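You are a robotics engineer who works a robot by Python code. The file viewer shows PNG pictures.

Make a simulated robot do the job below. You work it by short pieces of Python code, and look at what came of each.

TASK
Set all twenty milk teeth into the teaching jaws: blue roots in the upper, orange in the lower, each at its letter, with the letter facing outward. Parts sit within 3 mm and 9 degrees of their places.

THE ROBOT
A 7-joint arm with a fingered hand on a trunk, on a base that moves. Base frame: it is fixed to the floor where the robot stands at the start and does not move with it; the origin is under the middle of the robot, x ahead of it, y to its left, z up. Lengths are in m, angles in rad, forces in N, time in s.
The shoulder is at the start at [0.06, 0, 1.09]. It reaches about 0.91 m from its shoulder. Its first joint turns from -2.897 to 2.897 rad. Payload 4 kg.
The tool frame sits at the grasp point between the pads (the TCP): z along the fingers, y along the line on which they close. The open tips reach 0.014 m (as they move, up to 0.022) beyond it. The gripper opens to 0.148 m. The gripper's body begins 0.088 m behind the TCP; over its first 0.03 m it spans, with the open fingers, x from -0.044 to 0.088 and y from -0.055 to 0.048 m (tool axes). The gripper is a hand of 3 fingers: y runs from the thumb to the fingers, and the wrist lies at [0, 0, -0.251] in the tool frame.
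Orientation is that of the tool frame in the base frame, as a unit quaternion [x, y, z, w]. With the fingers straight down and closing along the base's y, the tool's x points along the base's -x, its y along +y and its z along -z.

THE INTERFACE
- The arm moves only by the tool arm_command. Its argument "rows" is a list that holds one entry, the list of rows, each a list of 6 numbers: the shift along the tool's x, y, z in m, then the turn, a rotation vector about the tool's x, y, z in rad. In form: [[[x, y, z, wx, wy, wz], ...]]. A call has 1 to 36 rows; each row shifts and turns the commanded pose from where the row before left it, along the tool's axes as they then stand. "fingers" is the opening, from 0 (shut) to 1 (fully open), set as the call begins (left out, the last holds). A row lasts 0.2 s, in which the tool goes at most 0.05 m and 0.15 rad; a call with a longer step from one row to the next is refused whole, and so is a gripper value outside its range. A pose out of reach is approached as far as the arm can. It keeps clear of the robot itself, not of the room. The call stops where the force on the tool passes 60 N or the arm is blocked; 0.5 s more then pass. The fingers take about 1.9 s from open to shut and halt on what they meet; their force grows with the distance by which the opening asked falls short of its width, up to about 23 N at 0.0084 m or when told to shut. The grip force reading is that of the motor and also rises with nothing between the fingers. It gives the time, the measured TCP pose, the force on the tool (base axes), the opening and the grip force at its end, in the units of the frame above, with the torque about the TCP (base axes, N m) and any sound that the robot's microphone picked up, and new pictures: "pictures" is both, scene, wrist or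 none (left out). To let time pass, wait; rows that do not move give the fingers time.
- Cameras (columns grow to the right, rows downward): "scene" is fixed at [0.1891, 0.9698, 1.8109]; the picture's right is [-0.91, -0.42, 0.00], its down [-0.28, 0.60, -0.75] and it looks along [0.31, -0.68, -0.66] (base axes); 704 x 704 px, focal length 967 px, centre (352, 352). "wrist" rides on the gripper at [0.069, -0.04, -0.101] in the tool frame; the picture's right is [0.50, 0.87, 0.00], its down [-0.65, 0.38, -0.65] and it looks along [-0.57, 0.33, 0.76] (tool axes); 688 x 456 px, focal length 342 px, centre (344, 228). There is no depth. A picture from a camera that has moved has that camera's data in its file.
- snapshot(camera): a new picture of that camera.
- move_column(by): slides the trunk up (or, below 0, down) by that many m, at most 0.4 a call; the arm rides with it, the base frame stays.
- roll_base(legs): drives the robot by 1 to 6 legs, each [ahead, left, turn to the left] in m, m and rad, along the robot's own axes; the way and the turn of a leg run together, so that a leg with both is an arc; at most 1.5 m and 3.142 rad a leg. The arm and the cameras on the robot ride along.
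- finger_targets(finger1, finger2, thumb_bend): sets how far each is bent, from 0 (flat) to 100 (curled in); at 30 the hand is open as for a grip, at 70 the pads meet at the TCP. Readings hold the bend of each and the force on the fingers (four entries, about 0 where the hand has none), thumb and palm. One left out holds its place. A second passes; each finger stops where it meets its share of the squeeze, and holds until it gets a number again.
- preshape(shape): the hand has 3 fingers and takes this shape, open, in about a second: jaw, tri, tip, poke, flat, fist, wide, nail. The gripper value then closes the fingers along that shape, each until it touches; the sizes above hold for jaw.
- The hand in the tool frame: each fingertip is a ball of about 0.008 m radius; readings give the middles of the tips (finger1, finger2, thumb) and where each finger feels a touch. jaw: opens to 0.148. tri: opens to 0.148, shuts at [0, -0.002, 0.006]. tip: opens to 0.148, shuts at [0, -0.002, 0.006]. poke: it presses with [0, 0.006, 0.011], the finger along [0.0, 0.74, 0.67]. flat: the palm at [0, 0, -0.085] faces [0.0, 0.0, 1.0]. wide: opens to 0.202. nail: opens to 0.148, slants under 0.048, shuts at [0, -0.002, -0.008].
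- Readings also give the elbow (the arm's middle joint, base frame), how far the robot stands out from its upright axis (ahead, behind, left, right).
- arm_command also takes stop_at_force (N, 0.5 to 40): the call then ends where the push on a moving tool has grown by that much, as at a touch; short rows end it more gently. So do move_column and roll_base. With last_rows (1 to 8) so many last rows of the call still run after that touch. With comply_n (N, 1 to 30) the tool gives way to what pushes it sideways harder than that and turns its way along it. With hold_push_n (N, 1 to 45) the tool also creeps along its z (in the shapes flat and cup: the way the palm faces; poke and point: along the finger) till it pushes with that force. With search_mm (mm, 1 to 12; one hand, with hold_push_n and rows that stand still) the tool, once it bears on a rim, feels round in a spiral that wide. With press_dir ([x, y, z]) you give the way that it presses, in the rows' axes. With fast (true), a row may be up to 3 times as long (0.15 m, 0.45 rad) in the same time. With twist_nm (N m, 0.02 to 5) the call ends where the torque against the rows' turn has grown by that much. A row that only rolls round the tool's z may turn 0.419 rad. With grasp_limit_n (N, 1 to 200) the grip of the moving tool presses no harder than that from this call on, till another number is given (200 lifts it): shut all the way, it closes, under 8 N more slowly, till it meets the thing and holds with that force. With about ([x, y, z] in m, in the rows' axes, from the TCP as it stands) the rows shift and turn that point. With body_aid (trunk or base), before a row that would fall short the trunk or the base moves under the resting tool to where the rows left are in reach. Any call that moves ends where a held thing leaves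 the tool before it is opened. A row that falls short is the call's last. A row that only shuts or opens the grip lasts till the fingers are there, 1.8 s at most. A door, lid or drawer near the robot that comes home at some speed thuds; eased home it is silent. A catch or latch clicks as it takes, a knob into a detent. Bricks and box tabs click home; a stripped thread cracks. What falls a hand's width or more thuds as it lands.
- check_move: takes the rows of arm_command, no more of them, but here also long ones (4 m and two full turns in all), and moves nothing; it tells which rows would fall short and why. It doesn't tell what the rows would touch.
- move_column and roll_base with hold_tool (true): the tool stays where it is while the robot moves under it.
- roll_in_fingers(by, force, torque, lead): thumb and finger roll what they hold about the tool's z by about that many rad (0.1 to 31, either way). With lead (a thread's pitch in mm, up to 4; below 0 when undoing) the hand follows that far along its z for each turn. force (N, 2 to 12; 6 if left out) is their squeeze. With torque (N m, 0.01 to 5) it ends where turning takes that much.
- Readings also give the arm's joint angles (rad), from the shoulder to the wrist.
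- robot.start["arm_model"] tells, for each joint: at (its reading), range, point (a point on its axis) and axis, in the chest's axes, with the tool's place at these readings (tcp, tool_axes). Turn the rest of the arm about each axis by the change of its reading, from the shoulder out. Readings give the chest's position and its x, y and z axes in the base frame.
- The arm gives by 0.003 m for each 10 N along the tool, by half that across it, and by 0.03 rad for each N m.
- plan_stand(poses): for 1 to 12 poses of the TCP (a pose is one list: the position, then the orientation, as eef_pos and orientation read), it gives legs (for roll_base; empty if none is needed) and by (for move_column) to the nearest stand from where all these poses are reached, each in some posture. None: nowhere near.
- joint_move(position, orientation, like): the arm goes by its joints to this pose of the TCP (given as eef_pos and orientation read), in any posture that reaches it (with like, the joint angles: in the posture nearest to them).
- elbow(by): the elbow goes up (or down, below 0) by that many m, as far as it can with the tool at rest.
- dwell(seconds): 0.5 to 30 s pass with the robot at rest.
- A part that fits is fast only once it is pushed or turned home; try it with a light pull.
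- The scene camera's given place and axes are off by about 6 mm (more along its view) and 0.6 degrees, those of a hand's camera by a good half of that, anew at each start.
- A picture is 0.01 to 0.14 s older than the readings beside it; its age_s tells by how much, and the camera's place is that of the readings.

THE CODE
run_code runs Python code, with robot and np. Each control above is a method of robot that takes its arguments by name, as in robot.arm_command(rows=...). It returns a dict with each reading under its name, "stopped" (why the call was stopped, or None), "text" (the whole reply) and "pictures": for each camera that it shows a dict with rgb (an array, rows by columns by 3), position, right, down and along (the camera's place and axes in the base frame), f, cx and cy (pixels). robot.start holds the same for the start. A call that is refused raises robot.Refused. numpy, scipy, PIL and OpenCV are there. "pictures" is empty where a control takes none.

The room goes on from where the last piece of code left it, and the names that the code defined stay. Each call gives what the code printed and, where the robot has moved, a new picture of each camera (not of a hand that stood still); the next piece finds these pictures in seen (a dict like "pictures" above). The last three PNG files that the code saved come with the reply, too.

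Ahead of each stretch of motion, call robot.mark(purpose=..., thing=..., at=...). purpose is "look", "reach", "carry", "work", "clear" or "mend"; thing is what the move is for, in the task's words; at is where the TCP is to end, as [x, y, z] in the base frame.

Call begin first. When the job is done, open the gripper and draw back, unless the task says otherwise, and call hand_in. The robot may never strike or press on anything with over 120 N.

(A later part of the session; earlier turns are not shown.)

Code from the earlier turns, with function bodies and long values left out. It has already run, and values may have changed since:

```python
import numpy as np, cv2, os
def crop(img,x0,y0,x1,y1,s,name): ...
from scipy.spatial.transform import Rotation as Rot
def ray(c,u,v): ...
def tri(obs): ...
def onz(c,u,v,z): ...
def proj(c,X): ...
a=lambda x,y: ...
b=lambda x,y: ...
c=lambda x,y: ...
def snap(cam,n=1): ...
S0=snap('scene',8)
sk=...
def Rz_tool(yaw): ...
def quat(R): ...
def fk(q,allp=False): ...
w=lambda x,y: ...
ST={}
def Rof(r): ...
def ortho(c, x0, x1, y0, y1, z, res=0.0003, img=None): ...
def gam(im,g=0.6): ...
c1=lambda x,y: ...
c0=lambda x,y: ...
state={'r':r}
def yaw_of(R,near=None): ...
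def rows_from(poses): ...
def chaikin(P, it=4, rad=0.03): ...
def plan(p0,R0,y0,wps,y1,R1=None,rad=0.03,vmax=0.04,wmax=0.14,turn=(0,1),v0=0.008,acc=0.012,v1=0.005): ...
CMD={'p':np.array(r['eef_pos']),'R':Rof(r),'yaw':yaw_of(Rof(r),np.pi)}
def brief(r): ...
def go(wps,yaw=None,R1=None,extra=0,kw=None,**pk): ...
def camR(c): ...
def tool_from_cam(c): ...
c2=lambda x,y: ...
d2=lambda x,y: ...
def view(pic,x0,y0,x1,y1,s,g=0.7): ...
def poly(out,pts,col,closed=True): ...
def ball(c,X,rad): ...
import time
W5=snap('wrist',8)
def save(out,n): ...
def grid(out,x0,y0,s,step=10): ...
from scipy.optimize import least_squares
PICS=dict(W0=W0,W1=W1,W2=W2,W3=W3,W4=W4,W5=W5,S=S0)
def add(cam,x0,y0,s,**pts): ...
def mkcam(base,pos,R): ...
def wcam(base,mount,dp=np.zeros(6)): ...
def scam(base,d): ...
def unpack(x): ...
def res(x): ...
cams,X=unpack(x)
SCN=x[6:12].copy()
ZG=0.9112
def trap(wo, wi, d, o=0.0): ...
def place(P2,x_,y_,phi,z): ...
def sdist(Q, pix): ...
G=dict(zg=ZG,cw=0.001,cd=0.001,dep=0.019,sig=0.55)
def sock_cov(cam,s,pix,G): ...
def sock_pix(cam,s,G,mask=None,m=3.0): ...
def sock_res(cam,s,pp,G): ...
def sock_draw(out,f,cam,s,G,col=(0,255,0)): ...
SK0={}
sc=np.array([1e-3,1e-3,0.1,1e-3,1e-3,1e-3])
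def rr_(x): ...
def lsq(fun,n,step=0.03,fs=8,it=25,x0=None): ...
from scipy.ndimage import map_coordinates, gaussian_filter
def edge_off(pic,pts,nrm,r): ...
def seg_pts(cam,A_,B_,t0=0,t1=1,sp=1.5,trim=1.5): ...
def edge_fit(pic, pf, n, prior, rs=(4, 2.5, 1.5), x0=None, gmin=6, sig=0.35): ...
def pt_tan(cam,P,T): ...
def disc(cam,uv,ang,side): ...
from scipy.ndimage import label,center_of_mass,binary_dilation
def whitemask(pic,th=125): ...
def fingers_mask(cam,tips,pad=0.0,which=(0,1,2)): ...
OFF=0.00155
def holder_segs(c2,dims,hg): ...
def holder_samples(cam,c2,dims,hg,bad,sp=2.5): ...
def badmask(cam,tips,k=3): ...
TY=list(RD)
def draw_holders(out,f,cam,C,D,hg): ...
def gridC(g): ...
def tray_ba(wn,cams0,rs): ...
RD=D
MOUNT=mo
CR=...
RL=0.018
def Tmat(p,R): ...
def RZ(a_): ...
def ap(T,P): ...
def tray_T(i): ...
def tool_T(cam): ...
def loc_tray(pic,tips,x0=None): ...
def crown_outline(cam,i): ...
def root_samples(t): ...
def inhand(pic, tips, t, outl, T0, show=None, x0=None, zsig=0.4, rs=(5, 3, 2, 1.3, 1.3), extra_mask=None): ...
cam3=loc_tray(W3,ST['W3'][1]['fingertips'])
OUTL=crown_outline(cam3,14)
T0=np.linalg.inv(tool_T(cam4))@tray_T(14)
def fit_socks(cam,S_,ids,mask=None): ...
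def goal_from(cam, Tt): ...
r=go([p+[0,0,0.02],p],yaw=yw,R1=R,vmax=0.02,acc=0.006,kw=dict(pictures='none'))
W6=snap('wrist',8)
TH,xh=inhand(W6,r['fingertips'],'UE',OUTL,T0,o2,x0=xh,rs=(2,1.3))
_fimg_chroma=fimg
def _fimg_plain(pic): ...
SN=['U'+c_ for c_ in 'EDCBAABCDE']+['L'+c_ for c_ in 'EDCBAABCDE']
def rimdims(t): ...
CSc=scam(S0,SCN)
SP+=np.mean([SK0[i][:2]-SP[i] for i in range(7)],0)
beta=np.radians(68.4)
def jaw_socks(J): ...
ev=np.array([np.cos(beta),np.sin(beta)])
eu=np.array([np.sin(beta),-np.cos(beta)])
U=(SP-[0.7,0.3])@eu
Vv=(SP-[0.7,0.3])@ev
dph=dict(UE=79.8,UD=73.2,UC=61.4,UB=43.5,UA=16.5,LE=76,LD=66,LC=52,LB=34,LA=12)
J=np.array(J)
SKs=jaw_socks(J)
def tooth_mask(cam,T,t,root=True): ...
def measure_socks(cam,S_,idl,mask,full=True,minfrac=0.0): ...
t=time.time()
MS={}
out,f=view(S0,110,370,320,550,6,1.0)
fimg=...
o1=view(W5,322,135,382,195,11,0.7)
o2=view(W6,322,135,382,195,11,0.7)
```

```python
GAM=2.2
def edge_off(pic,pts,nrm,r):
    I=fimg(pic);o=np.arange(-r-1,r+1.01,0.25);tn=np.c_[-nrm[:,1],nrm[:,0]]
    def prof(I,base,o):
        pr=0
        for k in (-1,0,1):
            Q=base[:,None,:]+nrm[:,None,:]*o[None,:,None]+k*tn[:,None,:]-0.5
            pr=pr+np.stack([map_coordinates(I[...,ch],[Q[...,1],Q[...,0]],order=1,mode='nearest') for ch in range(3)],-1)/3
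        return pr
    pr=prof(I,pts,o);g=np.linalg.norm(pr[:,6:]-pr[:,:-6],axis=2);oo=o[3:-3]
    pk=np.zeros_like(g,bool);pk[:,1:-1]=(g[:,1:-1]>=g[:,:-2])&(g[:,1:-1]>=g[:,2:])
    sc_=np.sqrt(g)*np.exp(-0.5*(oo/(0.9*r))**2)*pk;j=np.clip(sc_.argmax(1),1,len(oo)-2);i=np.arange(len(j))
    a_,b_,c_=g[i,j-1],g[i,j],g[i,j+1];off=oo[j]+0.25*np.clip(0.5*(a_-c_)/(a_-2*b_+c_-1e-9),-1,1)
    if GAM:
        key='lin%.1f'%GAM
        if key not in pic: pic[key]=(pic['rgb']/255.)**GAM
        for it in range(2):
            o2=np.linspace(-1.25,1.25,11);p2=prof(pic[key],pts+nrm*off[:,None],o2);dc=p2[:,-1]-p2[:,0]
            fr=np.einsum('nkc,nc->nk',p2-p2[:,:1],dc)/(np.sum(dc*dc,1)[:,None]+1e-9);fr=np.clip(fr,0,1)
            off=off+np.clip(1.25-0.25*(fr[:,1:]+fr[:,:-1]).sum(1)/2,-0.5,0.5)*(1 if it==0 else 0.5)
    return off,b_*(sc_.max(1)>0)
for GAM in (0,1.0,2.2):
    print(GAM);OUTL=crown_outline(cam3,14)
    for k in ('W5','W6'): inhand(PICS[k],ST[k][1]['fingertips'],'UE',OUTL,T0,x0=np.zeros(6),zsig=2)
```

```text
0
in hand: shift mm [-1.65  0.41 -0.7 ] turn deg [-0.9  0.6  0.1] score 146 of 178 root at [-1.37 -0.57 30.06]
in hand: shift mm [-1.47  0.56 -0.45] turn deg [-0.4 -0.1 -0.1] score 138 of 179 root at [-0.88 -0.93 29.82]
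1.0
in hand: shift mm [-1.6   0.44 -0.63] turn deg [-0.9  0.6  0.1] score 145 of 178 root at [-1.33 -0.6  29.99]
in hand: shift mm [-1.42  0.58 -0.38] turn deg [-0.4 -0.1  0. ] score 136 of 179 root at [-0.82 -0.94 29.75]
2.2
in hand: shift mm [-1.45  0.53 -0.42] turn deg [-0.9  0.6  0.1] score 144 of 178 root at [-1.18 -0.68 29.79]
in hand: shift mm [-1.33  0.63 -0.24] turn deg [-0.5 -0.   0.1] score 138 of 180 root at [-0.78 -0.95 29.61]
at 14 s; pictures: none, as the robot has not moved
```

```python
GAM=2.2;OUTL=crown_outline(cam3,14)
def sock_resid(cam,s_,m,zg,sig):
    e=proj(cam,place(trap(*s_[3:]),*s_[:3],zg))-m[2]
    if m[1]==6: return e.ravel()/(sig*1.5)
    if m[1]==3: return np.r_[e.mean(0)/sig,(e-e.mean(0)).ravel()/(sig*6)]
    return e.mean(0)/(sig*1.5/m[3])
def jaw_ba(keys,J,zg,verbose=True):
    global SCN
    nk=len(keys);jsc=np.r_[1e-2,1e-3,1e-3,np.tile([1e-3,1e-3,1e-2,1e-3,1e-3,1e-3],10)];rd=np.array([rimdims(t) for t in TY])
    def un(x):
        cs={k:wcam(PICS[k],MOUNT,x[7+6*i:13+6*i]*1e-3) for i,k in enumerate(keys)};cs['S']=scam(S0,SCN+x[1:7]*1e-3)
        return zg+x[0]*1e-3,cs,J+x[7+6*nk:]*jsc
    def f(x):
        z,cs,J_=un(x);S_=jaw_socks(J_);o=[]
        for k in keys+['S']:
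            for i,m in MS[k].items():
                e=sock_resid(cs[k],S_[i],m,z,0.2);o.append(np.sign(e)*np.sqrt(4*np.log1p(e*e/4)))
        d=x[7:7+6*nk].reshape(-1,6);o+=[x[:1]/1.0,x[1:4]/3,x[4:7]/3,(d[:,:3]/0.5).ravel(),(d[:,3:]/1.2).ravel()]
        Q=J_[3:].reshape(10,6);o+=[((Q[:,3:]-rd)/0.0005).ravel(),x[7+6*nk:]/10]
        return np.concatenate(o)
    x=least_squares(f,np.zeros(7+6*nk+63),max_nfev=15).x;z,cs,J_=un(x);SCN=SCN+x[1:7]*1e-3
    if verbose: print('zg',z,'beta',np.degrees(J_[0]),'scene',x[1:7].round(1));print(x[7:7+6*nk].reshape(-1,6).round(2))
    return z,cs,J_
z,cs,J=jaw_ba(['W5','W6'],J,ZG);ZG=z;G['zg']=z;cams.update(cs);SKs=jaw_socks(J)
for i in range(20): print(i,SN[i],SKs[i][:2],np.degrees(SKs[i][2]).round(1),(SKs[i][3:]*1e3).round(1),[(k,(proj(cams[k],np.r_[SKs[i][:2],ZG])-MS[k][i][2].mean(0)).round(1)) for k in MS if i in MS[k]])
TH,xh=inhand(W6,r['fingertips'],'UE',OUTL,T0,x0=np.zeros(6));TH5,_=inhand(W5,r['fingertips'],'UE',OUTL,T0,x0=np.zeros(6));TH[:3,3]=(TH[:3,3]+TH5[:3,3])/2
def sockT(i,h=0): return Tmat([*SKs[i][:2],ZG+h],RZ(SKs[i][2]))
E=np.linalg.inv(sockT(0))@tool_T(cams['W6'])@TH;print('root in socket frame',E[:3,3]*1e3,np.degrees(Rot.from_matrix(E[:3,:3]).as_rotvec()))
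```

```text
zg 0.9113979448028531 beta 68.70678006587089 scene [-0.3  1.1  1.5  1.1 -1.8 -1.7]
[[ 0.23  0.1  -0.15  0.08 -0.01  0.25]
 [-0.23 -0.14  0.06 -0.39 -0.68  0.1 ]]
0 UE [0.827 0.224] -11.4 [20.9 13.8 20.3] [('W5', array([-0.1,  0.6])), ('S', array([-0.2, -0. ]))]
1 UD [0.8311 0.2504] -4.8 [17.4 11.3 17.3] [('W5', array([0. , 0.5])), ('W6', array([0. , 0.9])), ('S', array([-0.1,  0.1]))]
2 UC [0.8309 0.2733] 7.1 [16.8 10.8 14.9] [('W5', array([0. , 0.3])), ('W6', array([0.1, 0.6])), ('S', array([ 0.2, -0.1]))]
3 UB [0.8255 0.2927] 24.9 [14.   9.1 11.1] [('W5', array([0.1, 0.3])), ('W6', array([-0. , -0.3])), ('S', array([ 0.4, -0. ]))]
4 UA [0.8134 0.3086] 52.3 [16.9 10.6 11.9] [('W5', array([-0. ,  0.2])), ('W6', array([0.1, 0.4])), ('S', array([-0., -0.]))]
5 UA [0.793  0.3166] 85.1 [16.9 10.6 11.9] [('W5', array([0.5, 0.3])), ('W6', array([0.1, 0.4])), ('S', array([-0.1, -0.1]))]
6 UB [0.7733 0.3131] 112.5 [14.   9.1 11.1] [('W5', array([0.1, 0.5])), ('S', array([-0.1,  0.1]))]
7 UC [0.7561 0.3024] 130.3 [16.8 10.8 14.9] [('S', array([-0.1,  0. ]))]
8 UD [0.7406 0.2857] 142.2 [17.4 11.3 17.3] [('S', array([-0.,  0.]))]
9 UE [0.7257 0.2635] 148.8 [20.9 13.8 20.3] [('W6', array([0.1, 0.2])), ('S', array([ 0.9, -0.4]))]
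10 LE [0.6743 0.2952] -8.6 [23.3 15.1 17.9] [('S', array([-0.1,  0.2]))]
11 LD [0.6766 0.3232] 1.2 [18.4 11.9 15. ] [('S', array([-0.1, -0.2]))]
12 LC [0.674 0.344] 16.3 [14.3  9.4 12.4] [('S', array([0.1, 0.4]))]
13 LB [0.6671 0.3602] 33.2 [14.   8.9 10.6] [('S', array([ 0.2, -0.3]))]
14 LA [0.6554 0.3711] 57.9 [12.   7.9 10.6] [('W6', array([ 0.2, -0.3])), ('S', array([-0.2, -0.1]))]
15 LA [0.6419 0.3763] 79.5 [12.   7.9 10.6] [('W6', array([ 0.3, -0.2])), ('S', array([-0.1, -0.3]))]
16 LB [0.6259 0.3763] 104.2 [14.   8.9 10.6] [('S', array([-0.2,  0.2]))]
17 LC [0.6099 0.369 ] 121.1 [14.3  9.4 12.4] [('S', array([0.2, 0.1]))]
18 LD [0.5939 0.3554] 136.2 [18.4 11.9 15. ] [('S', array([-0.1, -0.2]))]
19 LE [0.5767 0.3332] 146.0 [23.3 15.1 17.9] [('S', array([0.1, 0. ]))]
in hand: shift mm [-1.3   0.65 -0.19] turn deg [-0.5 -0.   0.1] score 138 of 180 root at [-0.75 -0.97 29.56]
in hand: shift mm [-1.4   0.56 -0.34] turn deg [-0.9  0.6  0.1] score 143 of 178 root at [-1.14 -0.71 29.7 ]
root in socket frame [0.2443 1.2396 6.9396] [ 0.3701 -0.9117 -0.1172]
at 14 s; pictures: none, as the robot has not moved
```

```python
def sock_pix(cam,s,G,mask=None,m=3.0,minf=0.3):
    rim=proj(cam,place(trap(*s[3:]),*s[:3],G['zg']));lo=np.floor(rim.min(0)-m-1).astype(int);hi=np.ceil(rim.max(0)+m+1).astype(int)
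    H,W_=cam['rgb'].shape[:2];lo=np.maximum(lo,0);hi=np.minimum(hi,[W_,H])
    if (hi<=lo).any(): return None
    X_,Y_=np.meshgrid(np.arange(lo[0],hi[0]),np.arange(lo[1],hi[1]));ij=np.c_[X_.ravel(),Y_.ravel()]
    d_=sdist(rim,ij+0.5)[0];k=(d_>-m)&(d_<m+3.5);n0=k.sum()
    if mask is not None: k&=~mask[ij[:,1],ij[:,0]]
    ij=ij[k]
    if len(ij)<max(30,minf*n0): return None
    return ij+0.5,255*(cam['rgb'][ij[:,1],ij[:,0]]/255.)**1.3
def measure_socks(cam,S_,idl,mask,full=True,minfrac=0.0,rng=1.5):
    M={}
    for i in idl:
        v=np.r_[S_[i][:2],ZG]-cam['position']
        if v@cam['along']<0.05 or -v[2]/np.linalg.norm(v)<0.5: continue
        pp=sock_pix(cam,S_[i],G,mask,m=4.0);p0=sock_pix(cam,S_[i],G,None,m=4.0)
        if pp is None or len(pp[0])<minfrac*len(p0[0]): continue
        u=proj(cam,place(trap(*S_[i][3:]),*S_[i][:3],ZG));H,W_=cam['rgb'].shape[:2]
        if u.min()<2 or u[:,0].max()>W_-2 or u[:,1].max()>H-2: continue
        fr=len(pp[0])/len(p0[0]);g_=np.arange(-rng,rng+0.01,0.375)*1e-3;Gb=dict(G,sig=0.5)
        s_=min((S_[i]+np.r_[dx,dy,0,0,0,0] for dx in g_ for dy in g_),key=lambda q:np.sum(np.log1p((sock_res(cam,q,pp,Gb)/12)**2)))
        fl=full and fr>0.85 and len(pp[0])>600;n=6 if fl else (3 if full and fr>0.8 else 2)
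        pp=sock_pix(cam,s_,G,mask)
        if pp is None: continue
        x,r0=lsq(lambda x:sock_res(cam,s_+np.r_[x,np.zeros(6-n)]*sc,pp,G),n,step=0.05,it=12);s_=s_+np.r_[x,np.zeros(6-n)]*sc
        M[i]=(s_,n,proj(cam,place(trap(*s_[3:]),*s_[:3],G['zg'])),fr,r0.std())
    return M
for k in ('W5','W6'):
    m=fingers_mask(cams[k],ST[k][1]['fingertips'],0.0005)|tooth_mask(cams[k],tool_T(cams[k])@TH,'UE');MS[k]=measure_socks(cams[k],SKs,range(20),m)
MS['S']=measure_socks(cams['S'],SKs,range(20),None)
def jaw_report(keys):
    for i in range(20): print(i,SN[i],SKs[i][:2],np.degrees(SKs[i][2]).round(1),(SKs[i][3:]*1e3).round(1),' '.join('%s(%.1f,%.1f|%d)'%(k,*(proj(cams[k],place(trap(*SKs[i][3:]),*SKs[i][:3],ZG))-MS[k][i][2]).mean(0),MS[k][i][4]) for k in keys if i in MS[k]))
z,cs,J=jaw_ba(['W5','W6'],J,ZG);ZG=z;G['zg']=z;cams.update(cs);SKs=jaw_socks(J);jaw_report(MS)
E=np.linalg.inv(sockT(0))@tool_T(cams['W6'])@TH;print('root in socket frame',E[:3,3]*1e3,np.degrees(Rot.from_matrix(E[:3,:3]).as_rotvec()))
out,f=view(W6,200,90,400,200,7,0.7)
for i in range(4): sock_draw(out,f,cams['W6'],SKs[i],G)
save(out,'a.png')
```

```text
zg 0.9115407771087075 beta 68.66929750955474 scene [-1.1  0.2  0.7  0.9 -1.3 -0.6]
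[[ 0.28  0.14 -0.07 -0.09 -0.2  -0.12]
 [-0.25 -0.15  0.01 -0.14  0.04  0.1 ]]
0 UE [0.8274 0.2251] -11.4 [20.7 13.5 20.3] W5(0.0,0.0|7) W6(-0.4,0.2|10) S(-0.7,0.5|27)
1 UD [0.8312 0.2505] -4.8 [17.4 11.3 17.3] W5(-0.0,-0.0|8) W6(-0.1,0.1|9) S(0.0,-0.3|20)
2 UC [0.831  0.2732] 7.2 [16.8 10.8 14.9] W5(0.0,0.0|7) W6(-0.0,0.0|8) S(-0.1,-0.0|14)
3 UB [0.8257 0.2928] 25.1 [14.2  9.1 11.3] W5(-0.1,-0.0|6) W6(0.0,0.0|6) S(0.1,-0.0|10)
4 UA [0.8135 0.3086] 52.1 [17.  10.5 12. ] W5(0.1,0.0|7) W6(-0.0,-0.1|7) S(0.1,-0.0|14)
5 UA [0.7931 0.3165] 85.2 [17.  10.5 12. ] W5(-0.0,-0.2|7) W6(0.0,0.1|7) S(0.1,-0.2|11)
6 UB [0.7735 0.3132] 112.3 [14.2  9.1 11.3] W5(0.1,0.1|7) S(-0.1,0.2|13)
7 UC [0.7563 0.3024] 130.2 [16.8 10.8 14.9] S(-0.0,0.0|14)
8 UD [0.7407 0.2858] 142.1 [17.4 11.3 17.3] S(0.1,0.0|18)
9 UE [0.7264 0.2646] 148.8 [20.7 13.5 20.3] W6(0.2,0.0|10) S(0.1,0.0|23)
10 LE [0.6738 0.2956] -8.9 [23.6 15.2 18.2] S(0.0,0.1|12)
11 LD [0.6764 0.3235] 0.2 [18.4 11.9 15. ] S(0.0,0.0|11)
12 LC [0.6737 0.3445] 15.3 [14.3  9.4 12.4] S(0.0,0.0|13)
13 LB [0.6665 0.3604] 33.8 [14.   8.9 10.6] S(0.0,-0.1|11)
14 LA [0.6551 0.3715] 57.4 [12.   7.9 10.6] S(-0.1,-0.0|11)
15 LA [0.6418 0.3767] 79.9 [12.   7.9 10.6] S(0.0,-0.2|12)
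16 LB [0.6259 0.3762] 103.5 [14.   8.9 10.6] S(-0.0,0.0|11)
17 LC [0.6099 0.3694] 122.0 [14.3  9.4 12.4] S(0.0,0.0|10)
18 LD [0.5937 0.3558] 137.2 [18.4 11.9 15. ] S(0.0,0.0|13)
19 LE [0.5766 0.3336] 146.2 [23.6 15.2 18.2] S(0.0,0.0|15)
root in socket frame [0.0801 0.0648 6.7461] [ 0.3762 -0.8682 -0.0906]
at 14 s; pictures: a.png
```

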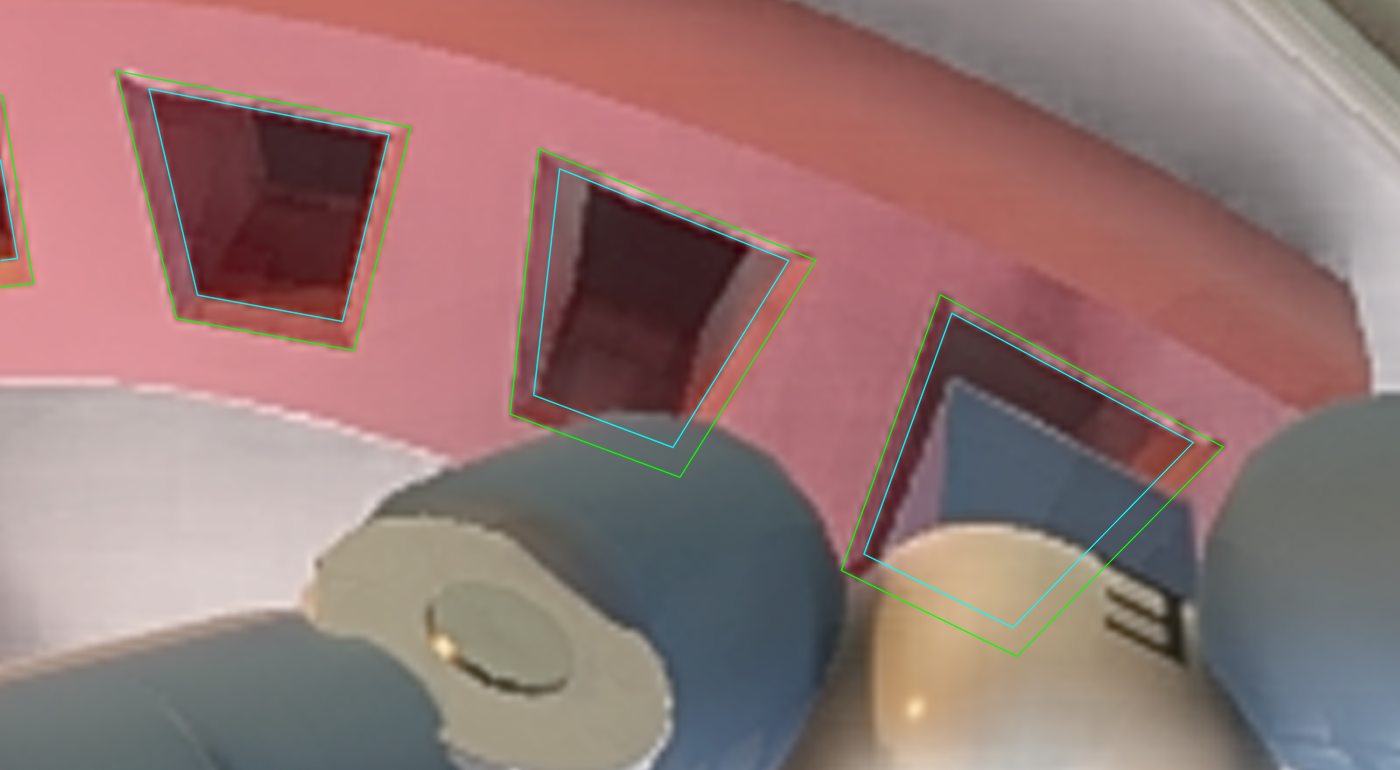

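```python
def insert(cam,TH,i,depth,force=4,step=0.0025,lat=True):
    E=np.linalg.inv(sockT(i))@tool_T(cam)@TH;h=E[2,3]
    hs=np.linspace(h,-depth,int(np.ceil((h+depth)/step))+1)[1:];poses=[(CMD['p'],CMD['R'])]
    rv=Rot.from_matrix(E[:3,:3]).as_rotvec()
    for k,hh in enumerate(hs):
        g=max(0,1-(k+1)/2)   # the small correction is done in the first two rows
        Tt=sockT(i,hh)@Tmat(np.r_[E[:2,3]*g,0],Rot.from_rotvec(rv*g).as_matrix())@np.linalg.inv(TH);p,R,yw=goal_from(cam,Tt);poses.append((p,R))
    robot.mark(purpose="carry",thing="tooth %s into its socket in the %s jaw"%(SN[i][1],'upper' if SN[i][0]=='U' else 'lower'),at=Tt[:3,3].round(4).tolist())
    r=robot.arm_command(rows=[rows_from(poses)+[[0.]*6]*0],stop_at_force=force)
    CMD.update(p=p,R=R,yaw=np.radians(yw));state['r']=r;brief(r);return r
r=insert(cams['W6'],TH,0,0.010);print(r['text'])
W7=snap('wrist',8);S7=snap('scene',4);ST['W7']=(W7,r);PICS['W7']=W7;print(tool_from_cam(W7)[0])
o2=view(W7,250,110,430,260,6,0.7);save(o2[0],'a.png')
out,f=view(S7,100,330,220,450,8,1.0);save(out,'c.png')
```

```text
t 16.1 p [0.8295 0.2241 0.94  ] yaw -11.2 zaxis [-0.0024  0.0163] err mm [-0.5 -1.3  8. ] F [0.1, -0.5, 1.2] w 0.0247 g 8.0 stop stopped in row 6: the force on the tool changed by as much as was asked; the commanded pose now lies on the row's line, as far along as the tool got
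time: 16.1
eef_pos: [0.8295, 0.2241, 0.94]
orientation: [0.995, -0.098, -0.002, -0.008]
contact_force: [0.1, -0.5, 1.2]
wrist_torque: [-0.03, 0.01, 0.02]
width: 0.0247
grasp_force: 8.0
shape: jaw
bend: [64.0, 63.0, 63.0]
finger forces: [7.7, 9.1, 0.1, 0.0, 7.5, 0.1]
fingertips: [[0.0177, 0.0106, 0.0058], [-0.0182, 0.0116, 0.0062], [-0.0002, -0.0191, 0.0045]]
touch: [[0.0116, 0.0073, 0.0064], [-0.0143, 0.0071, 0.0064], [-0.0007, -0.0136, 0.005]]
joint angles: [-0.593, 0.993, -0.709, 1.045, 0.621, 1.293, 1.735]
elbow: [0.5093, 0.2086, 1.2507]
joints allow a turn about the tool's z of: [1.396, -5.236]
trunk travel left (down, up): [-0.525, 0.065]
robot x, y, heading: [0.1892, 0.0583, 0.007]
stands out: [0.741, 0.344, 0.329, 0.311]
chest position: [0.1915, 0.0622, 1.0892]
chest axes: [[1.0, 0.0033, 0.0], [-0.0033, 1.0, -0.0001], [0.0, 0.0001, 1.0]]
stopped in row 6: the force on the tool changed by as much as was asked; the commanded pose now lies on the row's line, as far along as the tool got
[0.8282 0.2237 0.9377]
at 16 s; pictures: scene, wrist, a.png, c.png
```

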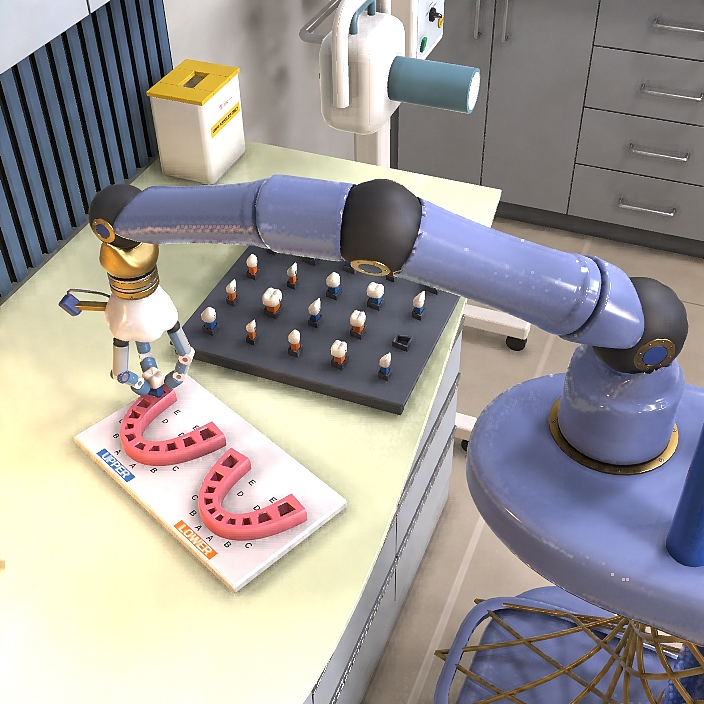

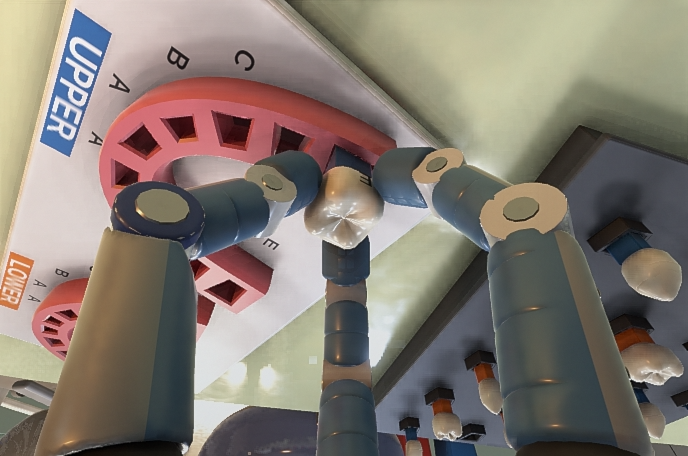

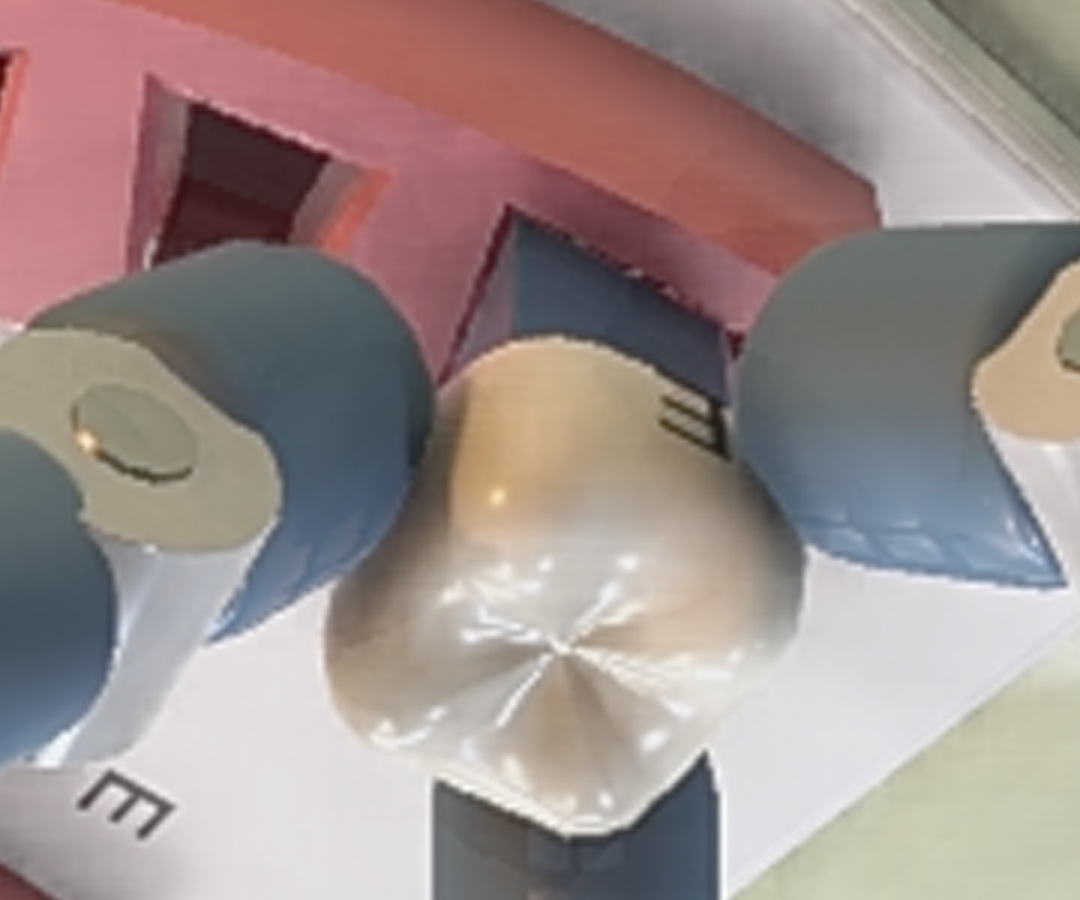

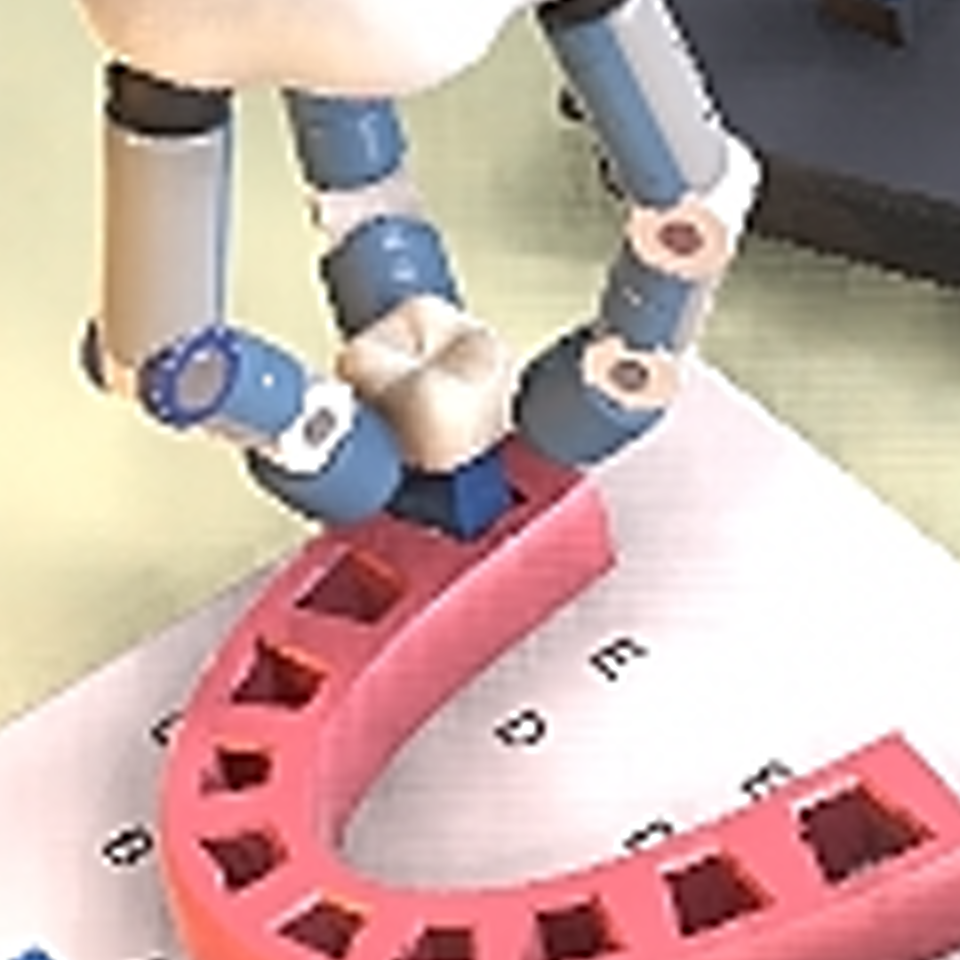

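```python
PLACED={}
def occl(cam,tips,TH=None,t=None):
    m=fingers_mask(cam,tips,0.0005)
    if TH is not None: m=m|tooth_mask(cam,tool_T(cam)@TH,t)
    for i in PLACED: m=m|tooth_mask(cam,sockT(i,-RL),SN[i],root=False)
    return m
def loc_jaw(key,TH=None,t=None,skip=(),rng=1.5):
    pic,rr=ST[key];PICS[key]=pic;c0_=wcam(pic,MOUNT);m=occl(c0_,rr['fingertips'],TH,t)
    MS[key]=M=measure_socks(c0_,SKs,[i for i in range(20) if i not in PLACED and i not in skip],m,rng=rng)
    def f(x):
        cam=wcam(pic,MOUNT,x*1e-3);o=[x[:3]/0.55,x[3:]/1.2]
        for i,mm in M.items(): e=sock_resid(cam,SKs[i],mm,ZG,0.2);o.append(np.sign(e)*np.sqrt(2*np.log1p(e*e/2)))
        return np.concatenate(o)
    x=least_squares(f,np.zeros(6)).x;cam=cams[key]=wcam(pic,MOUNT,x*1e-3)
    print('jaw fix',x.round(2),' '.join('%d(%.1f,%.1f)'%(i,*(proj(cam,place(trap(*SKs[i][3:]),*SKs[i][:3],ZG))-mm[2]).mean(0)) for i,mm in M.items()))
    return cam
def rel(cam,TH,i):
    E=np.linalg.inv(sockT(i))@tool_T(cam)@TH;print('root in socket frame mm',(E[:3,3]*1e3).round(2),'deg',np.degrees(Rot.from_matrix(E[:3,:3]).as_rotvec()).round(1));return E
cam7=loc_jaw('W7',TH,'UE',skip=(0,));print(cam7['tp'])
o2=view(W7,300,130,400,255,9,0.7);TH7,x7=inhand(W7,r['fingertips'],'UE',OUTL,T0,o2,x0=xh,zsig=1.5,rs=(3,2,1.3));rel(cam7,TH7,0);rel(cam7,TH,0)
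sock_draw(*o2,cam7,SKs[0],G);save(o2[0],'a.png')
```

```text
jaw fix [0.68 0.44 0.78 0.5  0.08 0.16] 1(-0.0,-0.0) 2(0.1,0.0) 3(-0.0,-0.0) 4(-0.1,-0.0) 5(-0.1,0.3) 9(0.4,0.2)
[0.8288 0.2242 0.9385]
in hand: shift mm [-1.27  0.24  0.49] turn deg [ 2.   0.5 -1.6] score 121 of 185 root at [-0.95 -1.67 28.87]
root in socket frame mm [ 0.51  1.52 -1.92] deg [ 2.8  0.7 -1.5]
root in socket frame mm [ 0.51  0.7  -2.69] deg [0.3 0.1 0.2]
at 16 s; pictures: a.png
```

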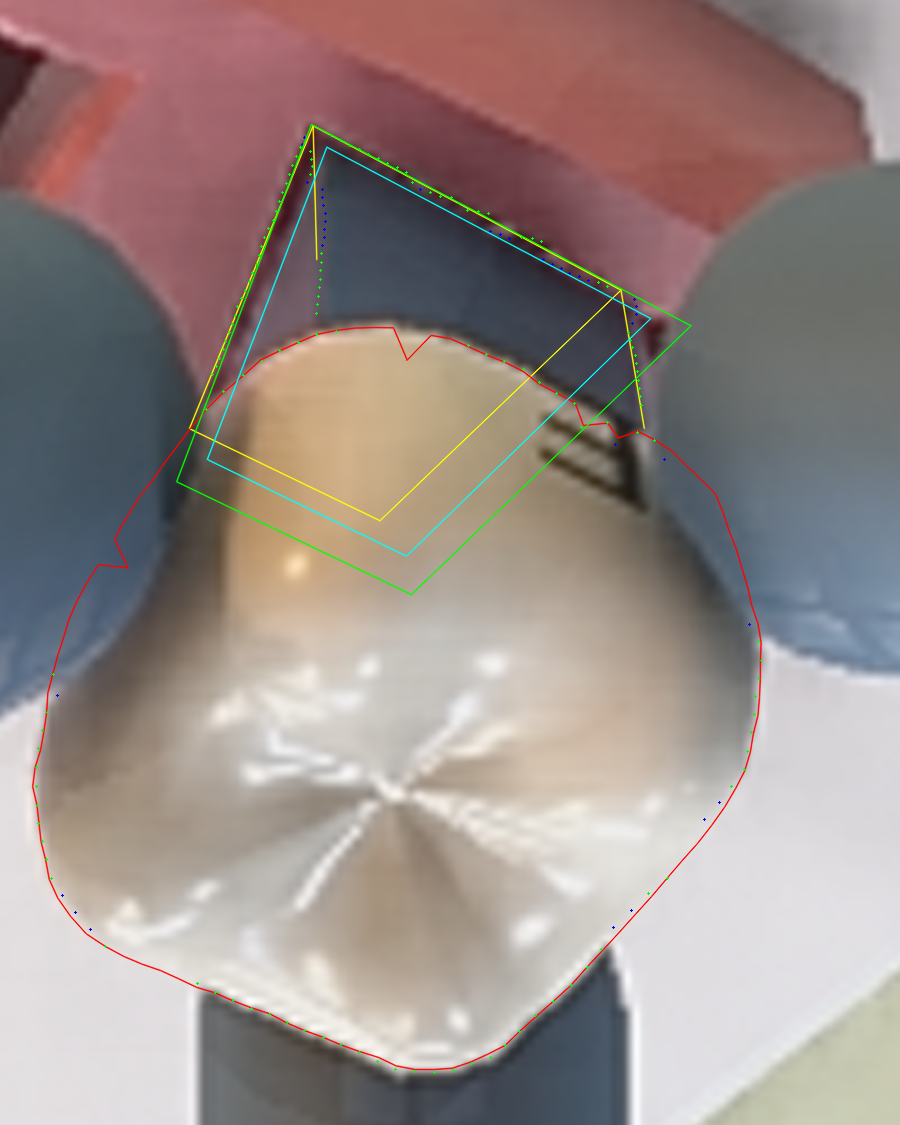

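```python
CMD['p']=CMD['p'].copy();CMD['p'][2]=cam7['tp'][2]+0.0008
dxy=sockT(0)[:3,:3]@np.array([-0.0004,-0.00065,0]);poses=[(CMD['p'],CMD['R'])]+[(CMD['p']+dxy+[0,0,-z_],CMD['R']) for z_ in (0,0.001,0.003,0.005,0.007,0.008)]
r=robot.arm_command(rows=[rows_from(poses)],stop_at_force=6);CMD['p']=poses[-1][0];brief(r);print(r['text'])
W8=snap('wrist',8);S8=snap('scene',4);ST['W8']=(W8,r)
cam8=loc_jaw('W8',TH,'UE',skip=(0,));print(cam8['tp']);rel(cam8,TH,0)
o2=view(W8,250,110,430,260,6,0.7);save(o2[0],'a.png')
out,f=view(S8,100,330,220,450,8,1.0);save(out,'c.png')
```

```text
t 17.5 p [0.8291 0.2242 0.932 ] yaw -11.2 zaxis [-0.0024  0.0163] err mm [-0.3 -0.6  0.7] F [-0.5, -0.7, -0.2] w 0.0246 g 7.6 stop None
time: 17.5
eef_pos: [0.8291, 0.2242, 0.932]
orientation: [0.995, -0.098, -0.002, -0.008]
contact_force: [-0.5, -0.7, -0.2]
wrist_torque: [-0.05, 0.01, -0.01]
width: 0.0246
grasp_force: 7.6
shape: jaw
bend: [64.0, 63.0, 63.0]
finger forces: [7.5, 8.6, 0.0, 0.0, 7.5, 0.0]
fingertips: [[0.0167, 0.0105, 0.0056], [-0.0182, 0.0116, 0.0062], [-0.0002, -0.0191, 0.0045]]
touch: [[0.012, 0.0079, 0.0058], [-0.0144, 0.008, 0.0064], [-0.0016, -0.0139, 0.0052]]
joint angles: [-0.595, 0.998, -0.705, 1.059, 0.623, 1.276, 1.73]
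elbow: [0.5106, 0.212, 1.2486]
joints allow a turn about the tool's z of: [1.396, -5.236]
trunk travel left (down, up): [-0.525, 0.065]
robot x, y, heading: [0.1892, 0.0583, 0.007]
stands out: [0.74, 0.344, 0.329, 0.311]
chest position: [0.1916, 0.0623, 1.0892]
chest axes: [[1.0, 0.0033, -0.0001], [-0.0033, 1.0, -0.0001], [0.0001, 0.0001, 1.0]]
jaw fix [-1.33  0.19  1.18  0.64  0.25  0.55] 2(-0.2,-1.2) 3(-0.4,-0.7) 4(0.2,0.1) 5(-0.6,0.4) 9(-1.5,-0.6)
[0.8279 0.2242 0.9305]
root in socket frame mm [ -0.44   0.49 -10.64] deg [0.3 0.2 0.2]
at 18 s; pictures: scene, wrist, a.png, c.png
```

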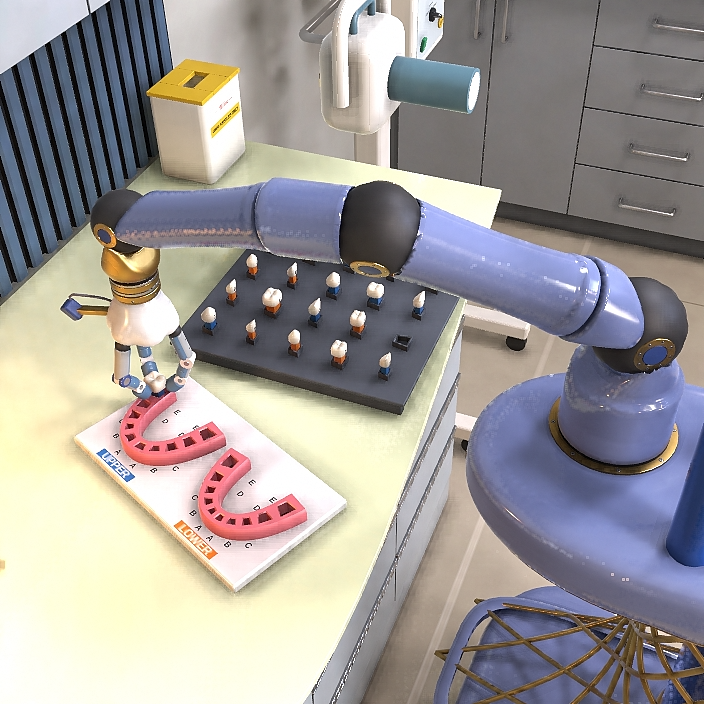

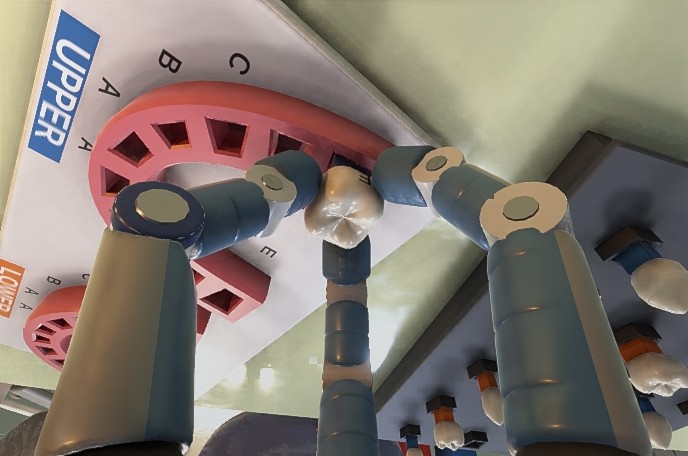

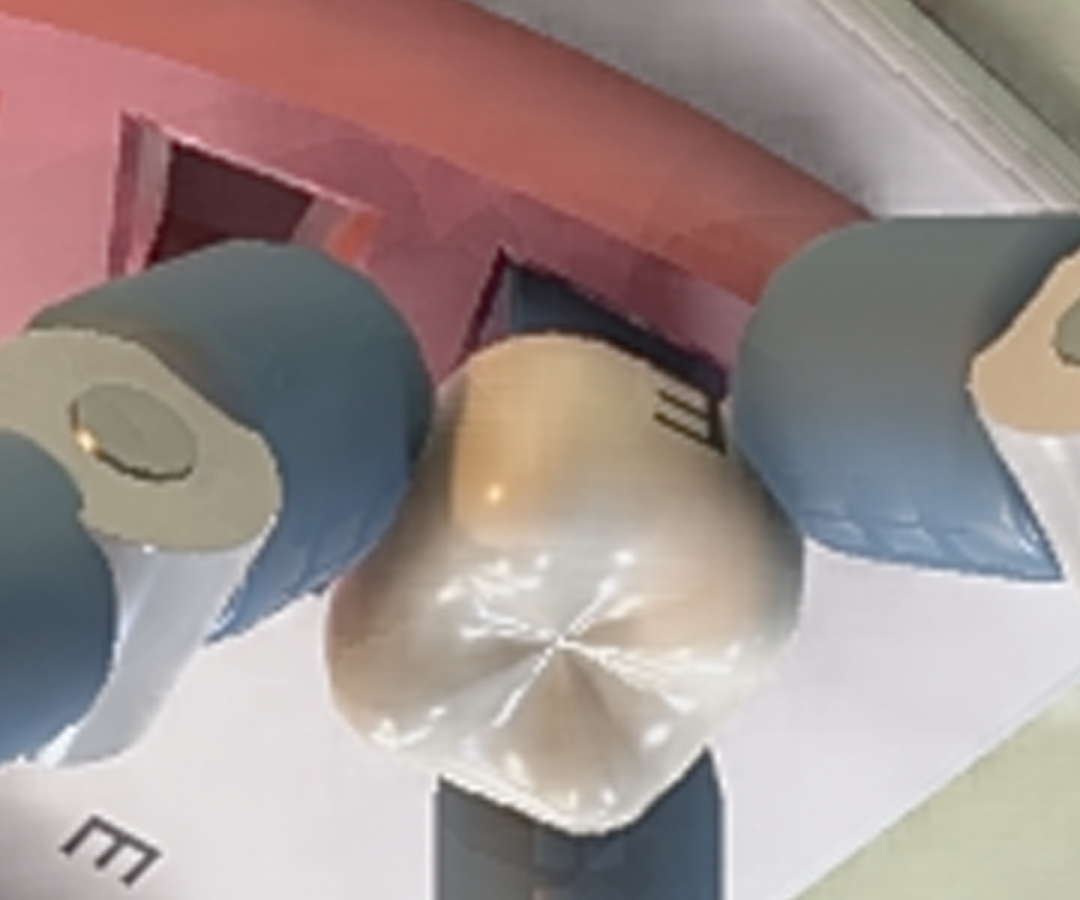

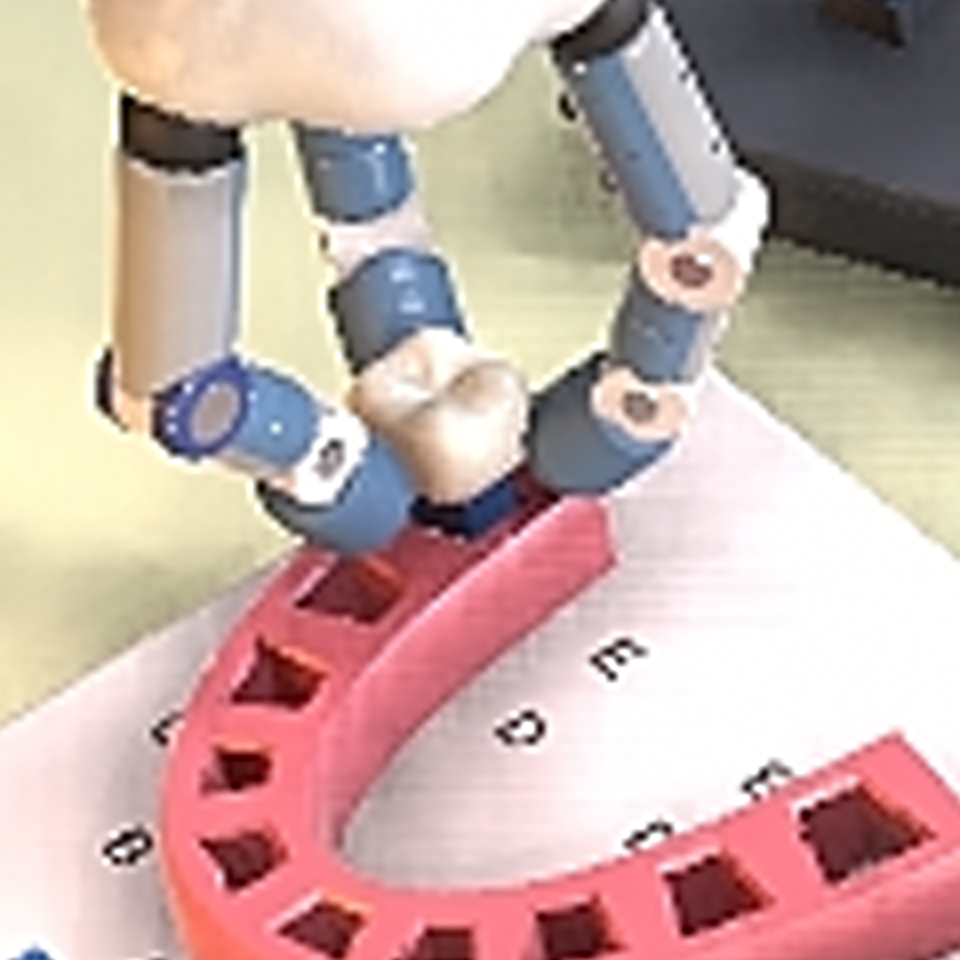

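```python
robot.mark(purpose="clear",thing="tooth E in the upper jaw",at=[0.828,0.224,0.96])
r=robot.arm_command(rows=[[[0.]*6]*2],fingers=0.235);state['r']=r;brief(r);print(r['text'])
W9=snap('wrist',8);S9=snap('scene',4);ST['W9']=(W9,r)
o2=view(W9,250,110,430,260,6,0.7);save(o2[0],'a.png')
out,f=view(S9,100,330,220,450,8,1.0);save(out,'c.png')
```

```text
t 18.7 p [0.8292 0.2243 0.9317] yaw -11.2 zaxis [-0.0024  0.0163] err mm [-0.2 -0.5  0.4] F [-0.5, 0.5, 0.1] w 0.0344 g 0.1 stop None
time: 18.7
eef_pos: [0.8292, 0.2243, 0.9317]
orientation: [0.995, -0.098, -0.002, -0.008]
contact_force: [-0.5, 0.5, 0.1]
mean force: [-0.12, -0.1, 0.04]
wrist_torque: [0.01, -0.03, 0.0]
width: 0.0344
grasp_force: 0.1
shape: jaw
bend: [60.0, 60.0, 61.0]
finger forces: [0.1, 0.0, 0.0, 0.0, 0.0, 0.0]
fingertips: [[0.0219, 0.0131, 0.0061], [-0.0219, 0.0134, 0.0053], [-0.0005, -0.0258, 0.0064]]
joint angles: [-0.595, 0.998, -0.705, 1.059, 0.625, 1.274, 1.73]
elbow: [0.5106, 0.212, 1.2486]
joints allow a turn about the tool's z of: [1.396, -5.236]
trunk travel left (down, up): [-0.525, 0.065]
robot x, y, heading: [0.1892, 0.0583, 0.007]
stands out: [0.74, 0.344, 0.329, 0.311]
chest position: [0.1916, 0.0623, 1.0892]
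chest axes: [[1.0, 0.0034, -0.0001], [-0.0034, 1.0, -0.0001], [0.0001, 0.0001, 1.0]]
at 19 s; pictures: scene, wrist, a.png, c.png
```

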